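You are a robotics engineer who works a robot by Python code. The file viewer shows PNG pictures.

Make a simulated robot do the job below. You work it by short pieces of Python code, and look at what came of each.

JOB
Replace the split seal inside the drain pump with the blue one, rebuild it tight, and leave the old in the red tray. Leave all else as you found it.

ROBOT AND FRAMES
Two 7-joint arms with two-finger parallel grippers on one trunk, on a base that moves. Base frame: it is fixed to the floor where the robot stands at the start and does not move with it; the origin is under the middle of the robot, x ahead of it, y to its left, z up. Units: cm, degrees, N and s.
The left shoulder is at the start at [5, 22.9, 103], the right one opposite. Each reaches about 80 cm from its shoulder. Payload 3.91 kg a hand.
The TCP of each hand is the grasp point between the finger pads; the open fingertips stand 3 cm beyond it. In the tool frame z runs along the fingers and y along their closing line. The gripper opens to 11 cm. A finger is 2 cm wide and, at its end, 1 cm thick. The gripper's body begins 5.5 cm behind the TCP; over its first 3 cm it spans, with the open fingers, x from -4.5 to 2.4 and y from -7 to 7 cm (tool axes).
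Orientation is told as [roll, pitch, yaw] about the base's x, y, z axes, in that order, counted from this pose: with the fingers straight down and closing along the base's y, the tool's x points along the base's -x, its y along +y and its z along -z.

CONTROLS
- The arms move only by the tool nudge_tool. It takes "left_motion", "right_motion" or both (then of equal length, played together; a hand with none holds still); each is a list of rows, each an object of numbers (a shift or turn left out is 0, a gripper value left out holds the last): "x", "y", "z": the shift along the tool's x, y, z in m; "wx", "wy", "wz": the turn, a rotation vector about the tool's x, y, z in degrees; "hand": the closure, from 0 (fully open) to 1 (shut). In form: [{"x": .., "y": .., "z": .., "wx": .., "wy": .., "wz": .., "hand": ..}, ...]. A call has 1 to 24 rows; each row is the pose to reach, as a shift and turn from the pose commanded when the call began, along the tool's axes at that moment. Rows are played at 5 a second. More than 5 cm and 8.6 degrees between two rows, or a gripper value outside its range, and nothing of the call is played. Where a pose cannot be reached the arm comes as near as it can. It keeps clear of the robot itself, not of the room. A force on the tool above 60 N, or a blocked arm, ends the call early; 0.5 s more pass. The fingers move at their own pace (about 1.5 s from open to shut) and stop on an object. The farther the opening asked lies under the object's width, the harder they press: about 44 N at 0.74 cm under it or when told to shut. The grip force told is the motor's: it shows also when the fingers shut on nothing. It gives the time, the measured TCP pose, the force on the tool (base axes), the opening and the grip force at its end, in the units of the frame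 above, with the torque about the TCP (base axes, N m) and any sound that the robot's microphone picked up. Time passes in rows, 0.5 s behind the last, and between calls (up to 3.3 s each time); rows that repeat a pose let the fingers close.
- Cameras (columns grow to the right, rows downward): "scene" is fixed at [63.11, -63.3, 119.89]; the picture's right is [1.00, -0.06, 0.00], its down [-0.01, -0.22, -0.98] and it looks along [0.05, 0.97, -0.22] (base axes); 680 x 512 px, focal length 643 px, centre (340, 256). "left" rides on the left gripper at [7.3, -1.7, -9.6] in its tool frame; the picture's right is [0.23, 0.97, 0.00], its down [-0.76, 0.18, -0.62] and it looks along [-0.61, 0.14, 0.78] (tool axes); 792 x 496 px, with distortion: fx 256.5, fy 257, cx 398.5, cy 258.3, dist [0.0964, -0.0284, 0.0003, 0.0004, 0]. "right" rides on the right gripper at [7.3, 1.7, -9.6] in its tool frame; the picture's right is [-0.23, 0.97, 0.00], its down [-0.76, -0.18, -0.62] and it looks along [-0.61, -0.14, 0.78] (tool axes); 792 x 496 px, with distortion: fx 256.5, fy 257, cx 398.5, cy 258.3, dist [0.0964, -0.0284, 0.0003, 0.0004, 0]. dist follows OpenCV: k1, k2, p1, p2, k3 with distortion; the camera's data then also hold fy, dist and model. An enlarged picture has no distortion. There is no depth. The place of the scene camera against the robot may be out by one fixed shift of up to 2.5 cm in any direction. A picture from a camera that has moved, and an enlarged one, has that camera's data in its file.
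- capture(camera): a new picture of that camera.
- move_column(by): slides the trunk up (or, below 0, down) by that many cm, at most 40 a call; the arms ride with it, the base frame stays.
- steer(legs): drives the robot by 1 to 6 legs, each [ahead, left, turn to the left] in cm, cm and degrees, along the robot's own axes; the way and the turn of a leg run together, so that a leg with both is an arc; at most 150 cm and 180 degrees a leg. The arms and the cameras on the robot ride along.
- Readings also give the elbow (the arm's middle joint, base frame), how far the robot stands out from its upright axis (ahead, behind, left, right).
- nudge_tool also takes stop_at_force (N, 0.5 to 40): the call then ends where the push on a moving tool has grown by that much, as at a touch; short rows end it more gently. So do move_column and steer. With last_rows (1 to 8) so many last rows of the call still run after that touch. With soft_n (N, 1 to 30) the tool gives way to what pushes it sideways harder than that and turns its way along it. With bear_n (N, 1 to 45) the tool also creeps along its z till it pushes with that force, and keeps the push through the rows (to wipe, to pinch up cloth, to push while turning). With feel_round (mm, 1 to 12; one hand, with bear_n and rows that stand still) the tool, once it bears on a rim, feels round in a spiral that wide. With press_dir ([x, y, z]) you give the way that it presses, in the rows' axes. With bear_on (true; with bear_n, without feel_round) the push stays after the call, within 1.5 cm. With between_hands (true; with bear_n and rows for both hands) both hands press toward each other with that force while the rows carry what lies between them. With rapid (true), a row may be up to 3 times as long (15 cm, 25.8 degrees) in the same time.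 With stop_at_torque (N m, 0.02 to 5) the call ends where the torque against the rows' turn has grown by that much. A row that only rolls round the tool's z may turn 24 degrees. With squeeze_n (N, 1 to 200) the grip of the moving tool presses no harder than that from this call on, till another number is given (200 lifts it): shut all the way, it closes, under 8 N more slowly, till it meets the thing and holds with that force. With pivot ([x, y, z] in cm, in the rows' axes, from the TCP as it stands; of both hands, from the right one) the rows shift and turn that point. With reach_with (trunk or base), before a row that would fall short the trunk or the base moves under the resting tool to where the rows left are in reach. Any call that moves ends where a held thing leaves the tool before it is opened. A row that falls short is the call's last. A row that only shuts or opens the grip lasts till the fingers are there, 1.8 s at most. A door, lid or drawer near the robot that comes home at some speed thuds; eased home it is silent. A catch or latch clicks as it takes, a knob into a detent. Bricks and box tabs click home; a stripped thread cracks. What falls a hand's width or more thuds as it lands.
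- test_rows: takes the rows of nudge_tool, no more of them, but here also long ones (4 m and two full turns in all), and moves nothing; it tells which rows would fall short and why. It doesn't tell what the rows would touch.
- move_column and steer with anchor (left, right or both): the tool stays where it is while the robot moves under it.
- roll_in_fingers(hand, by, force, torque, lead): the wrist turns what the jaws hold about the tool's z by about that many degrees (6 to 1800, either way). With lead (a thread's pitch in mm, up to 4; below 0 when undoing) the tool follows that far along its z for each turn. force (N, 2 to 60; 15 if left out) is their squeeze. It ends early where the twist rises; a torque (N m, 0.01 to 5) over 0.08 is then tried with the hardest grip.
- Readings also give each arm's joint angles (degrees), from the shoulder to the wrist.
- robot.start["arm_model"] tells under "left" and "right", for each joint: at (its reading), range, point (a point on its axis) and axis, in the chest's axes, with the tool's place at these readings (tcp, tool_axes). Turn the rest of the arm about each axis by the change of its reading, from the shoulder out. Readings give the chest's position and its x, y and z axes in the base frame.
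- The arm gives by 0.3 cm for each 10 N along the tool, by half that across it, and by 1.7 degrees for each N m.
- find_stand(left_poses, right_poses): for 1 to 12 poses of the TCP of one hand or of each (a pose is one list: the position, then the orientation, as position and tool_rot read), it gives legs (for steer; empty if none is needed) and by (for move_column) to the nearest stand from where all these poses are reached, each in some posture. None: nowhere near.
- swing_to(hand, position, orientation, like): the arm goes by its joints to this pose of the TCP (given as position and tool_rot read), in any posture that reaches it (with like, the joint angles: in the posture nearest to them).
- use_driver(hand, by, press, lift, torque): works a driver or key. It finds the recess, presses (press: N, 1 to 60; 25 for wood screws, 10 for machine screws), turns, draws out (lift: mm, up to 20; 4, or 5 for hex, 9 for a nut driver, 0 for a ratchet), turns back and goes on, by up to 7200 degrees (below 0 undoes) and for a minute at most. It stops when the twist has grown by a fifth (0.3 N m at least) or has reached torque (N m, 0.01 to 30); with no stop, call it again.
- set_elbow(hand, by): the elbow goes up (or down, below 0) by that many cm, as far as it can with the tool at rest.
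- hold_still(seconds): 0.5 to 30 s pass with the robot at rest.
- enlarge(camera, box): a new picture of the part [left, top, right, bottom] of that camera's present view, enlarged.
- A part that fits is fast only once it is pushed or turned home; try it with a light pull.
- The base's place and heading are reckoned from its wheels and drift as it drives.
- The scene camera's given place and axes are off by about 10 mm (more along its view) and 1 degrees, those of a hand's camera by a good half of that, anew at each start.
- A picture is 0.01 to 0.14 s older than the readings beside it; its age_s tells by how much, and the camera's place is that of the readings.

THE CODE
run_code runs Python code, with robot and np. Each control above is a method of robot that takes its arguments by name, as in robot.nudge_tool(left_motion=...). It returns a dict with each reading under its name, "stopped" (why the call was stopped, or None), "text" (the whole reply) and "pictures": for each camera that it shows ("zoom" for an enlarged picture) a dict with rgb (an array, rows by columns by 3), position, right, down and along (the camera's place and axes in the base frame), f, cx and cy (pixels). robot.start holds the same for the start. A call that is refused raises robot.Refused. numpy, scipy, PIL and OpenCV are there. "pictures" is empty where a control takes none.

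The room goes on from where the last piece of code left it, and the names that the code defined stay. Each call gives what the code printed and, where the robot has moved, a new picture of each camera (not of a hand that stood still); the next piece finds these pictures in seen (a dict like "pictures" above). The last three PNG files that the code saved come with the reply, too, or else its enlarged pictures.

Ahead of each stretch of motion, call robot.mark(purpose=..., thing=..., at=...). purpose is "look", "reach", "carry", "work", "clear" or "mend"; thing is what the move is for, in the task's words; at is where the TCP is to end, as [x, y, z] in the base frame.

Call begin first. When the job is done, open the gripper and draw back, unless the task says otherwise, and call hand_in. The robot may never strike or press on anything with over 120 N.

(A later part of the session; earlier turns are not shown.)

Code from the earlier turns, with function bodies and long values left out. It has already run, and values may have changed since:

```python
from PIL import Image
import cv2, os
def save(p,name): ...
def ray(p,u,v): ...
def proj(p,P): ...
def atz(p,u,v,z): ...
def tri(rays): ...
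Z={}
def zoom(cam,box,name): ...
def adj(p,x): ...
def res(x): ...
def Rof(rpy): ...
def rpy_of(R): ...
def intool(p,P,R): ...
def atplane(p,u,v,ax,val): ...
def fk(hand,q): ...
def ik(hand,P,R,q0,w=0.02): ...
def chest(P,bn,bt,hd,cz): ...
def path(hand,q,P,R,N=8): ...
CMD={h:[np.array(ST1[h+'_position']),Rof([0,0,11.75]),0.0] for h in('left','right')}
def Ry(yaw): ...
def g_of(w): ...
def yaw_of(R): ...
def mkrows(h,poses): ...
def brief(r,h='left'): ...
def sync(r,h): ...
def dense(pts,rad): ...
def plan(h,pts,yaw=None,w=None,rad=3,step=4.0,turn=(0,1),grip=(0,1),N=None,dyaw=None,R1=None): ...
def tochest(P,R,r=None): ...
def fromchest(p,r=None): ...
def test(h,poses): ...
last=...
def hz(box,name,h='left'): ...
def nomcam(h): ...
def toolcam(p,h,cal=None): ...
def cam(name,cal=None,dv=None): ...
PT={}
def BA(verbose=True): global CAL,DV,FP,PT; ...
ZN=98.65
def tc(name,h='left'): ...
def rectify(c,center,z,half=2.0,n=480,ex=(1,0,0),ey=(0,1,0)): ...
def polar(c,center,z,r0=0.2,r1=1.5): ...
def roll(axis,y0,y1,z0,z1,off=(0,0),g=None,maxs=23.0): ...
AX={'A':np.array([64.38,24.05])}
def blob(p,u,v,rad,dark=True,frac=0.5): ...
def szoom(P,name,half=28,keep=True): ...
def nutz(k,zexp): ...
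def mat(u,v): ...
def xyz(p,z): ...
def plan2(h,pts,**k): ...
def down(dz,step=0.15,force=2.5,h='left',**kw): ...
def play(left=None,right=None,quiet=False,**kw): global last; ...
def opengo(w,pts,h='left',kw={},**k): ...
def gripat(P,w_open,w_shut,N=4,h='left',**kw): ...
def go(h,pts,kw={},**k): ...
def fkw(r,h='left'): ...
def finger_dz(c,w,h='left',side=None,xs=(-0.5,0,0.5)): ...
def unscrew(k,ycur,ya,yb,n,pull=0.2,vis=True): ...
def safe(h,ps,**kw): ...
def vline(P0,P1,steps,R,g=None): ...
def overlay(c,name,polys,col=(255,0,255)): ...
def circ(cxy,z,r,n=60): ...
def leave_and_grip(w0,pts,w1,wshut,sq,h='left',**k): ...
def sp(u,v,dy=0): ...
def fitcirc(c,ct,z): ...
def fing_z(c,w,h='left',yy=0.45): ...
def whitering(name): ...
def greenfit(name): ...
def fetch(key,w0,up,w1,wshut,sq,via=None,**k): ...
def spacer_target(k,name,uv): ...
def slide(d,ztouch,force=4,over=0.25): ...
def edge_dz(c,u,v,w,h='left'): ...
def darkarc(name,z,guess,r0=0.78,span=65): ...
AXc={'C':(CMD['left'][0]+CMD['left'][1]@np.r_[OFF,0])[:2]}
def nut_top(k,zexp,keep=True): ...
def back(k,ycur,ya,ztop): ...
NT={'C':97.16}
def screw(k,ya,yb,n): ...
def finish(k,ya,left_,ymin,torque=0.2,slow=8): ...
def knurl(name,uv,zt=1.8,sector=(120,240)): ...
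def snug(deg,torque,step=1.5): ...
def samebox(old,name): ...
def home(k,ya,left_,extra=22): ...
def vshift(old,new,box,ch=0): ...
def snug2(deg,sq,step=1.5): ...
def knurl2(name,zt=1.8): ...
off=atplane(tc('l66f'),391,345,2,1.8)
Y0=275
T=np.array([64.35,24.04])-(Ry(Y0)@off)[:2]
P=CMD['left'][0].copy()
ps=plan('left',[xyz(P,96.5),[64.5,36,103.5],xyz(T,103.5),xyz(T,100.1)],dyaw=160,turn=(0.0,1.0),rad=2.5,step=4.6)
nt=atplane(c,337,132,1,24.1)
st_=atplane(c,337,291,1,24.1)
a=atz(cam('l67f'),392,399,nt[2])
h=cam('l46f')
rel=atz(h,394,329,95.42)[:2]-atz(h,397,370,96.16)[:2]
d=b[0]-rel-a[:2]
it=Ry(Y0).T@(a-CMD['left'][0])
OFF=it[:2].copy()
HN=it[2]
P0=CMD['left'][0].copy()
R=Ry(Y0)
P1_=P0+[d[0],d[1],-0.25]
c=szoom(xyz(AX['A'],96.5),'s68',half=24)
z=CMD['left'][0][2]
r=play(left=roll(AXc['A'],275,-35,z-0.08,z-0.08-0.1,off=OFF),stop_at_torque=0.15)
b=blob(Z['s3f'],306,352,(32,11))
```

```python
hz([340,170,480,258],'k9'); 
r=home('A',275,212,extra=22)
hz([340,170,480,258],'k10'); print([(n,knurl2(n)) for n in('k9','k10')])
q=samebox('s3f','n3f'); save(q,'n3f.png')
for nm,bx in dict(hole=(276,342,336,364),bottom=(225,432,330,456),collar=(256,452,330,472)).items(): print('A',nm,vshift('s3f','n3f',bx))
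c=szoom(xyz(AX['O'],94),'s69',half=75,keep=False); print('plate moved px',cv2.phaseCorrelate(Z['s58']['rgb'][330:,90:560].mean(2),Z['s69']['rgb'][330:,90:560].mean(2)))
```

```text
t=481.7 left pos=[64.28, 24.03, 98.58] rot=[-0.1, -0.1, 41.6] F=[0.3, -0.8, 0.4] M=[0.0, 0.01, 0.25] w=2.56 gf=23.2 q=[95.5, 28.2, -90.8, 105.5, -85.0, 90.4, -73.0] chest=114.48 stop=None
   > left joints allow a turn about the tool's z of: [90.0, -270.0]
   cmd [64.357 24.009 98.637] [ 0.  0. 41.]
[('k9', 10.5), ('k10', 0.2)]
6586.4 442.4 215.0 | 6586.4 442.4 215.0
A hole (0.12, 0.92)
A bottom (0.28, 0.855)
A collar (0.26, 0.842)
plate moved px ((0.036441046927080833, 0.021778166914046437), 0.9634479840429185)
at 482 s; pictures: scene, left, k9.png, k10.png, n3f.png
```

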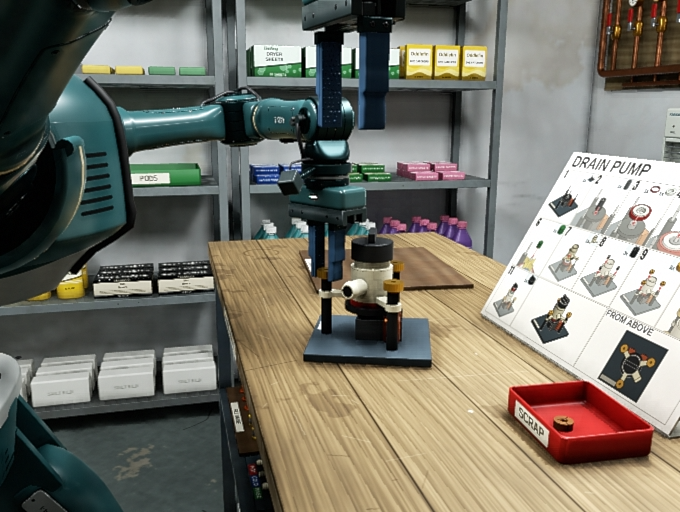

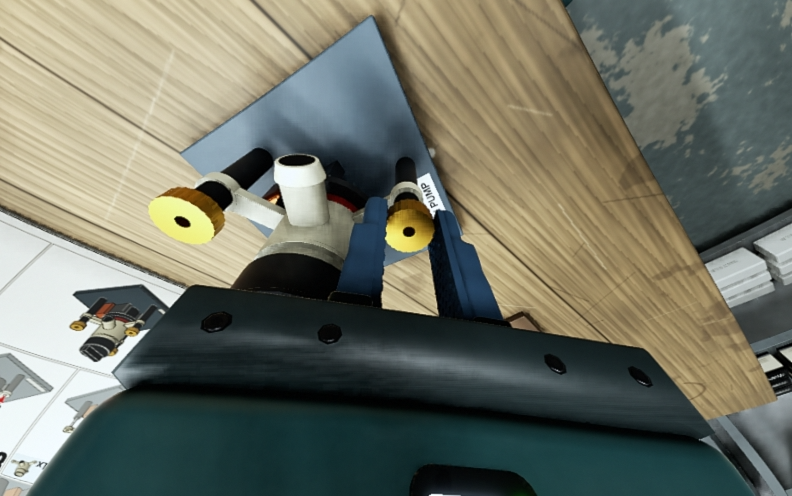

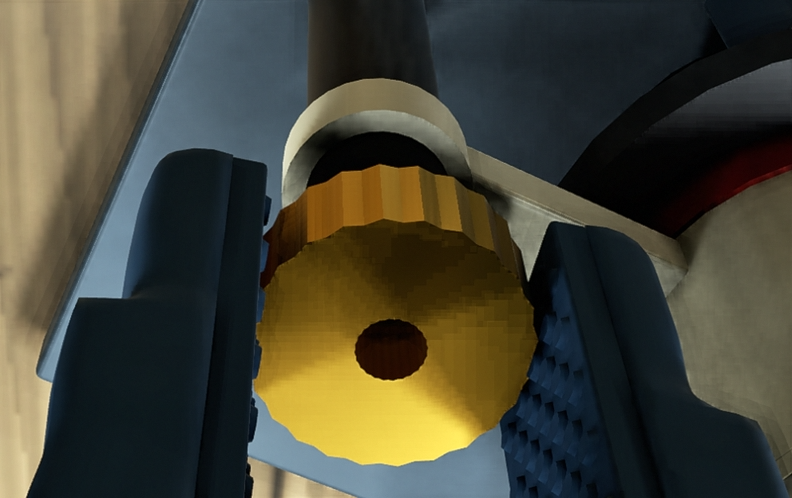

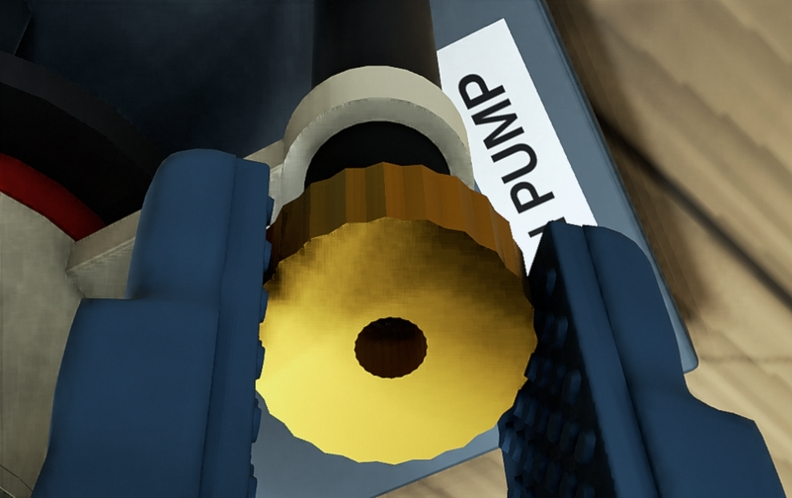

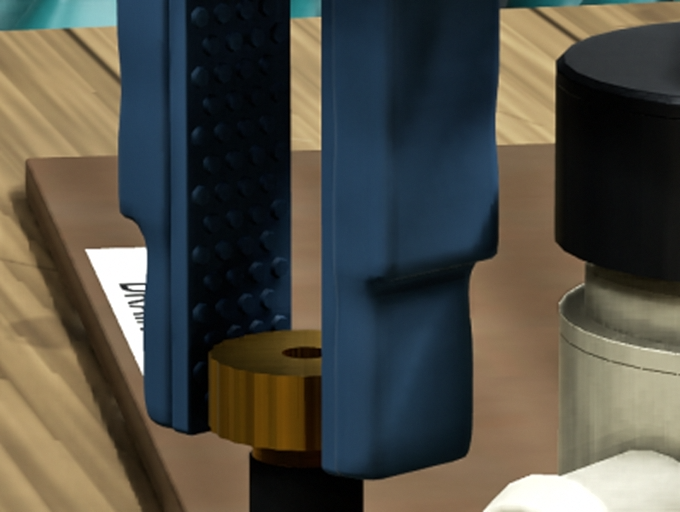

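```python
P0=CMD['left'][0].copy()
robot.mark(purpose="clear", thing="drain pump", at=[56,38,114])
r=leave_and_grip(3.3,[xyz(P0,108.5),[56,38,114]],8.0,None,None,yaw=15,turn=(0.25,1.0),rad=4,step=3.5)
q=samebox('s0','n0'); q=samebox('s3f','n3f'); samebox('s9','n9'); samebox('s12','n12')
print('A',[vshift('s3f','n3f',bx) for bx in((276,342,336,364),(256,452,360,472))],'B',[vshift('s9','n9',bx) for bx in((308,286,362,308),(288,386,382,406))],'C',[vshift('s12','n12',bx) for bx in((316,284,360,304),(312,375,372,392))])
Image.fromarray(np.hstack([Z['s0']['rgb'],Z['n0']['rgb']])).save('cmp.png')
zoom('scene',[495,365,665,475],'s70t')
a=robot.start['pictures']['scene']['rgb'].astype(float); b=robot.capture(camera='scene')['pictures']['scene']['rgb'].astype(float)
Image.fromarray(np.clip(np.abs(a-b)*3,0,255).astype(np.uint8)).save('diff.png')
```

```text
11 rows
t=484.5 left pos=[56.05, 37.95, 113.98] rot=[-0.1, -0.4, 15.3] F=[-0.1, 0.2, 0.1] M=[-0.01, 0.0, 0.02] w=7.97 gf=0.1 q=[115.2, 55.0, -83.3, 114.5, -64.8, 107.7, -112.1] chest=114.48 stop=None
   > left joints allow a turn about the tool's z of: [60.0, -300.0]
   cmd [ 56.  38. 114.] [ 0.  0. 15.]
2195.5 186.4 105.8 | 2195.5 186.4 105.8
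6586.4 442.4 215.0 | 6586.4 442.4 215.0
5488.7 -120.8 76.8 | 5488.7 -120.8 76.8
5488.7 -137.9 238.9 | 5488.7 -137.9 238.9
A [(0.16, 0.995), (0.24, 0.943)] B [(0.2, 0.994), (0.16, 0.983)] C [(0.12, 0.992), (-0.02, 0.996)]
at 485 s; pictures: scene, left, cmp.png, s70t.png, diff.png
```

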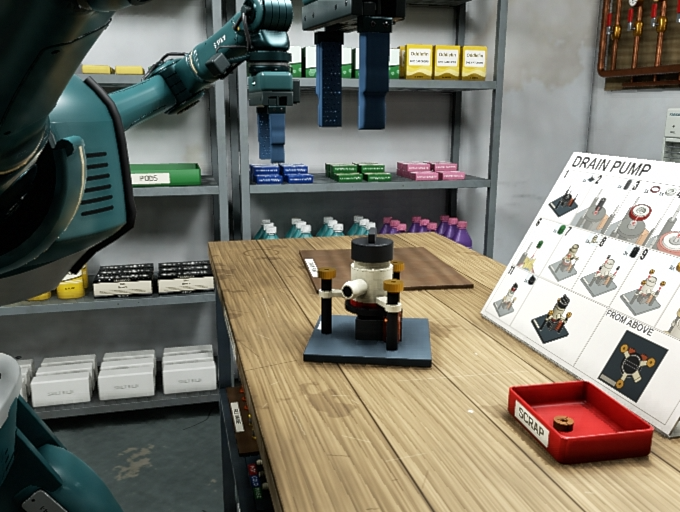

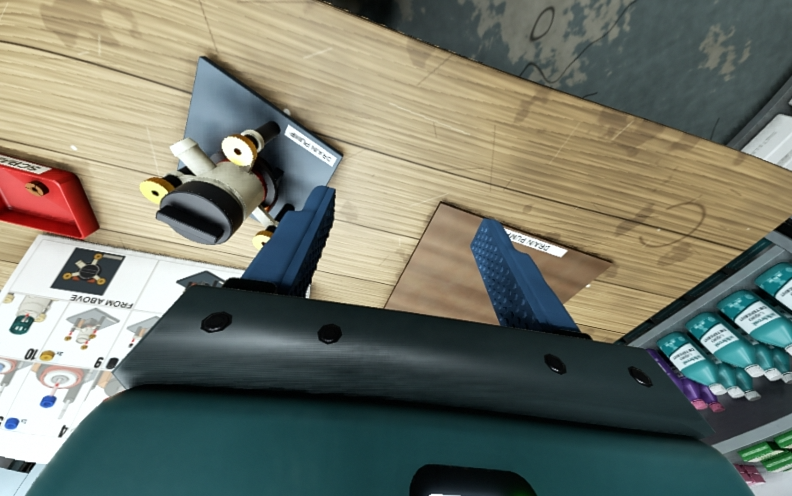

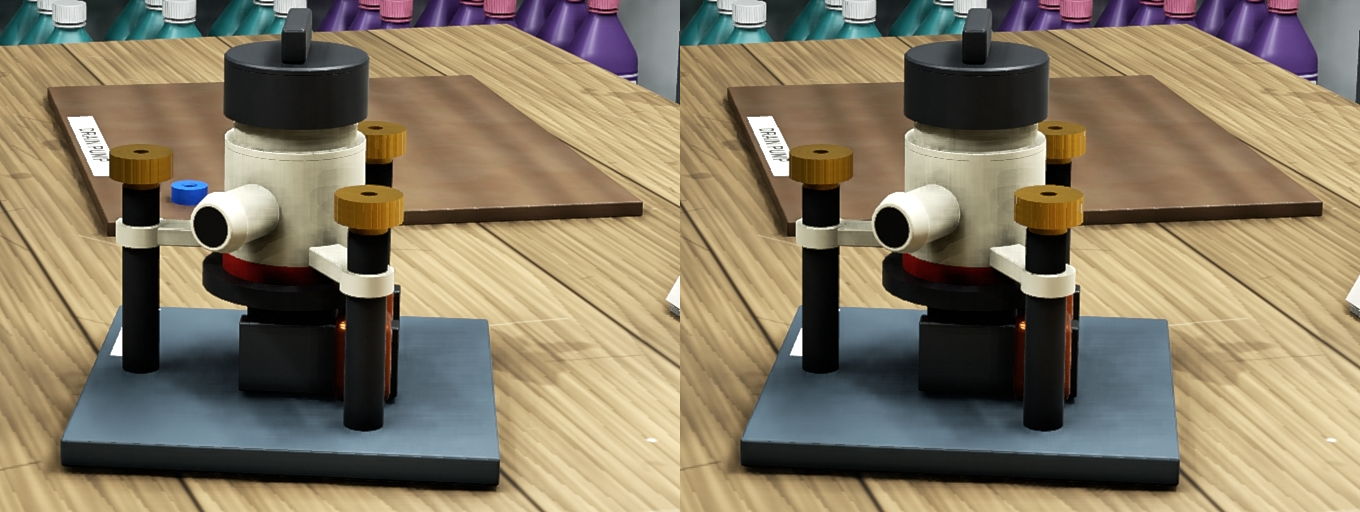

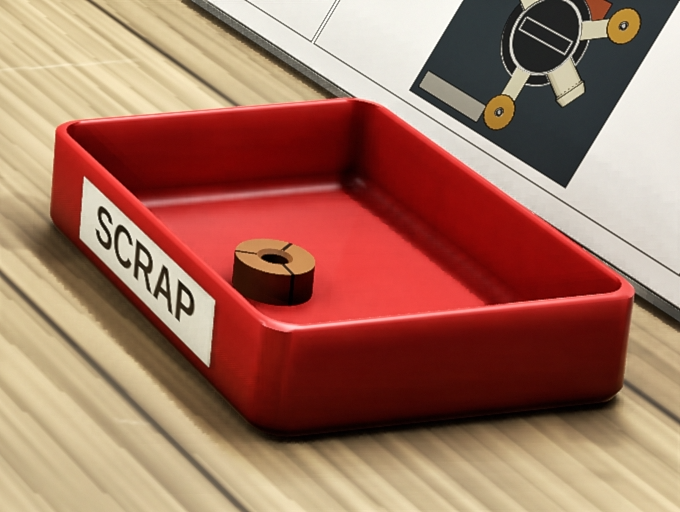

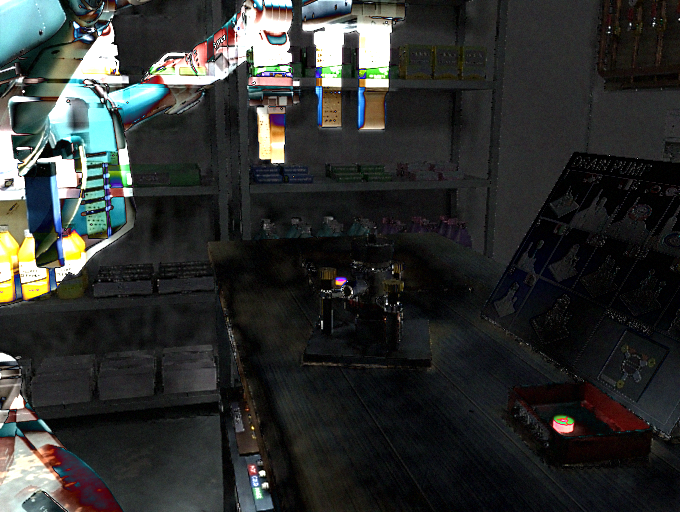

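Request:
hand_in()

```text
Handed in.
```

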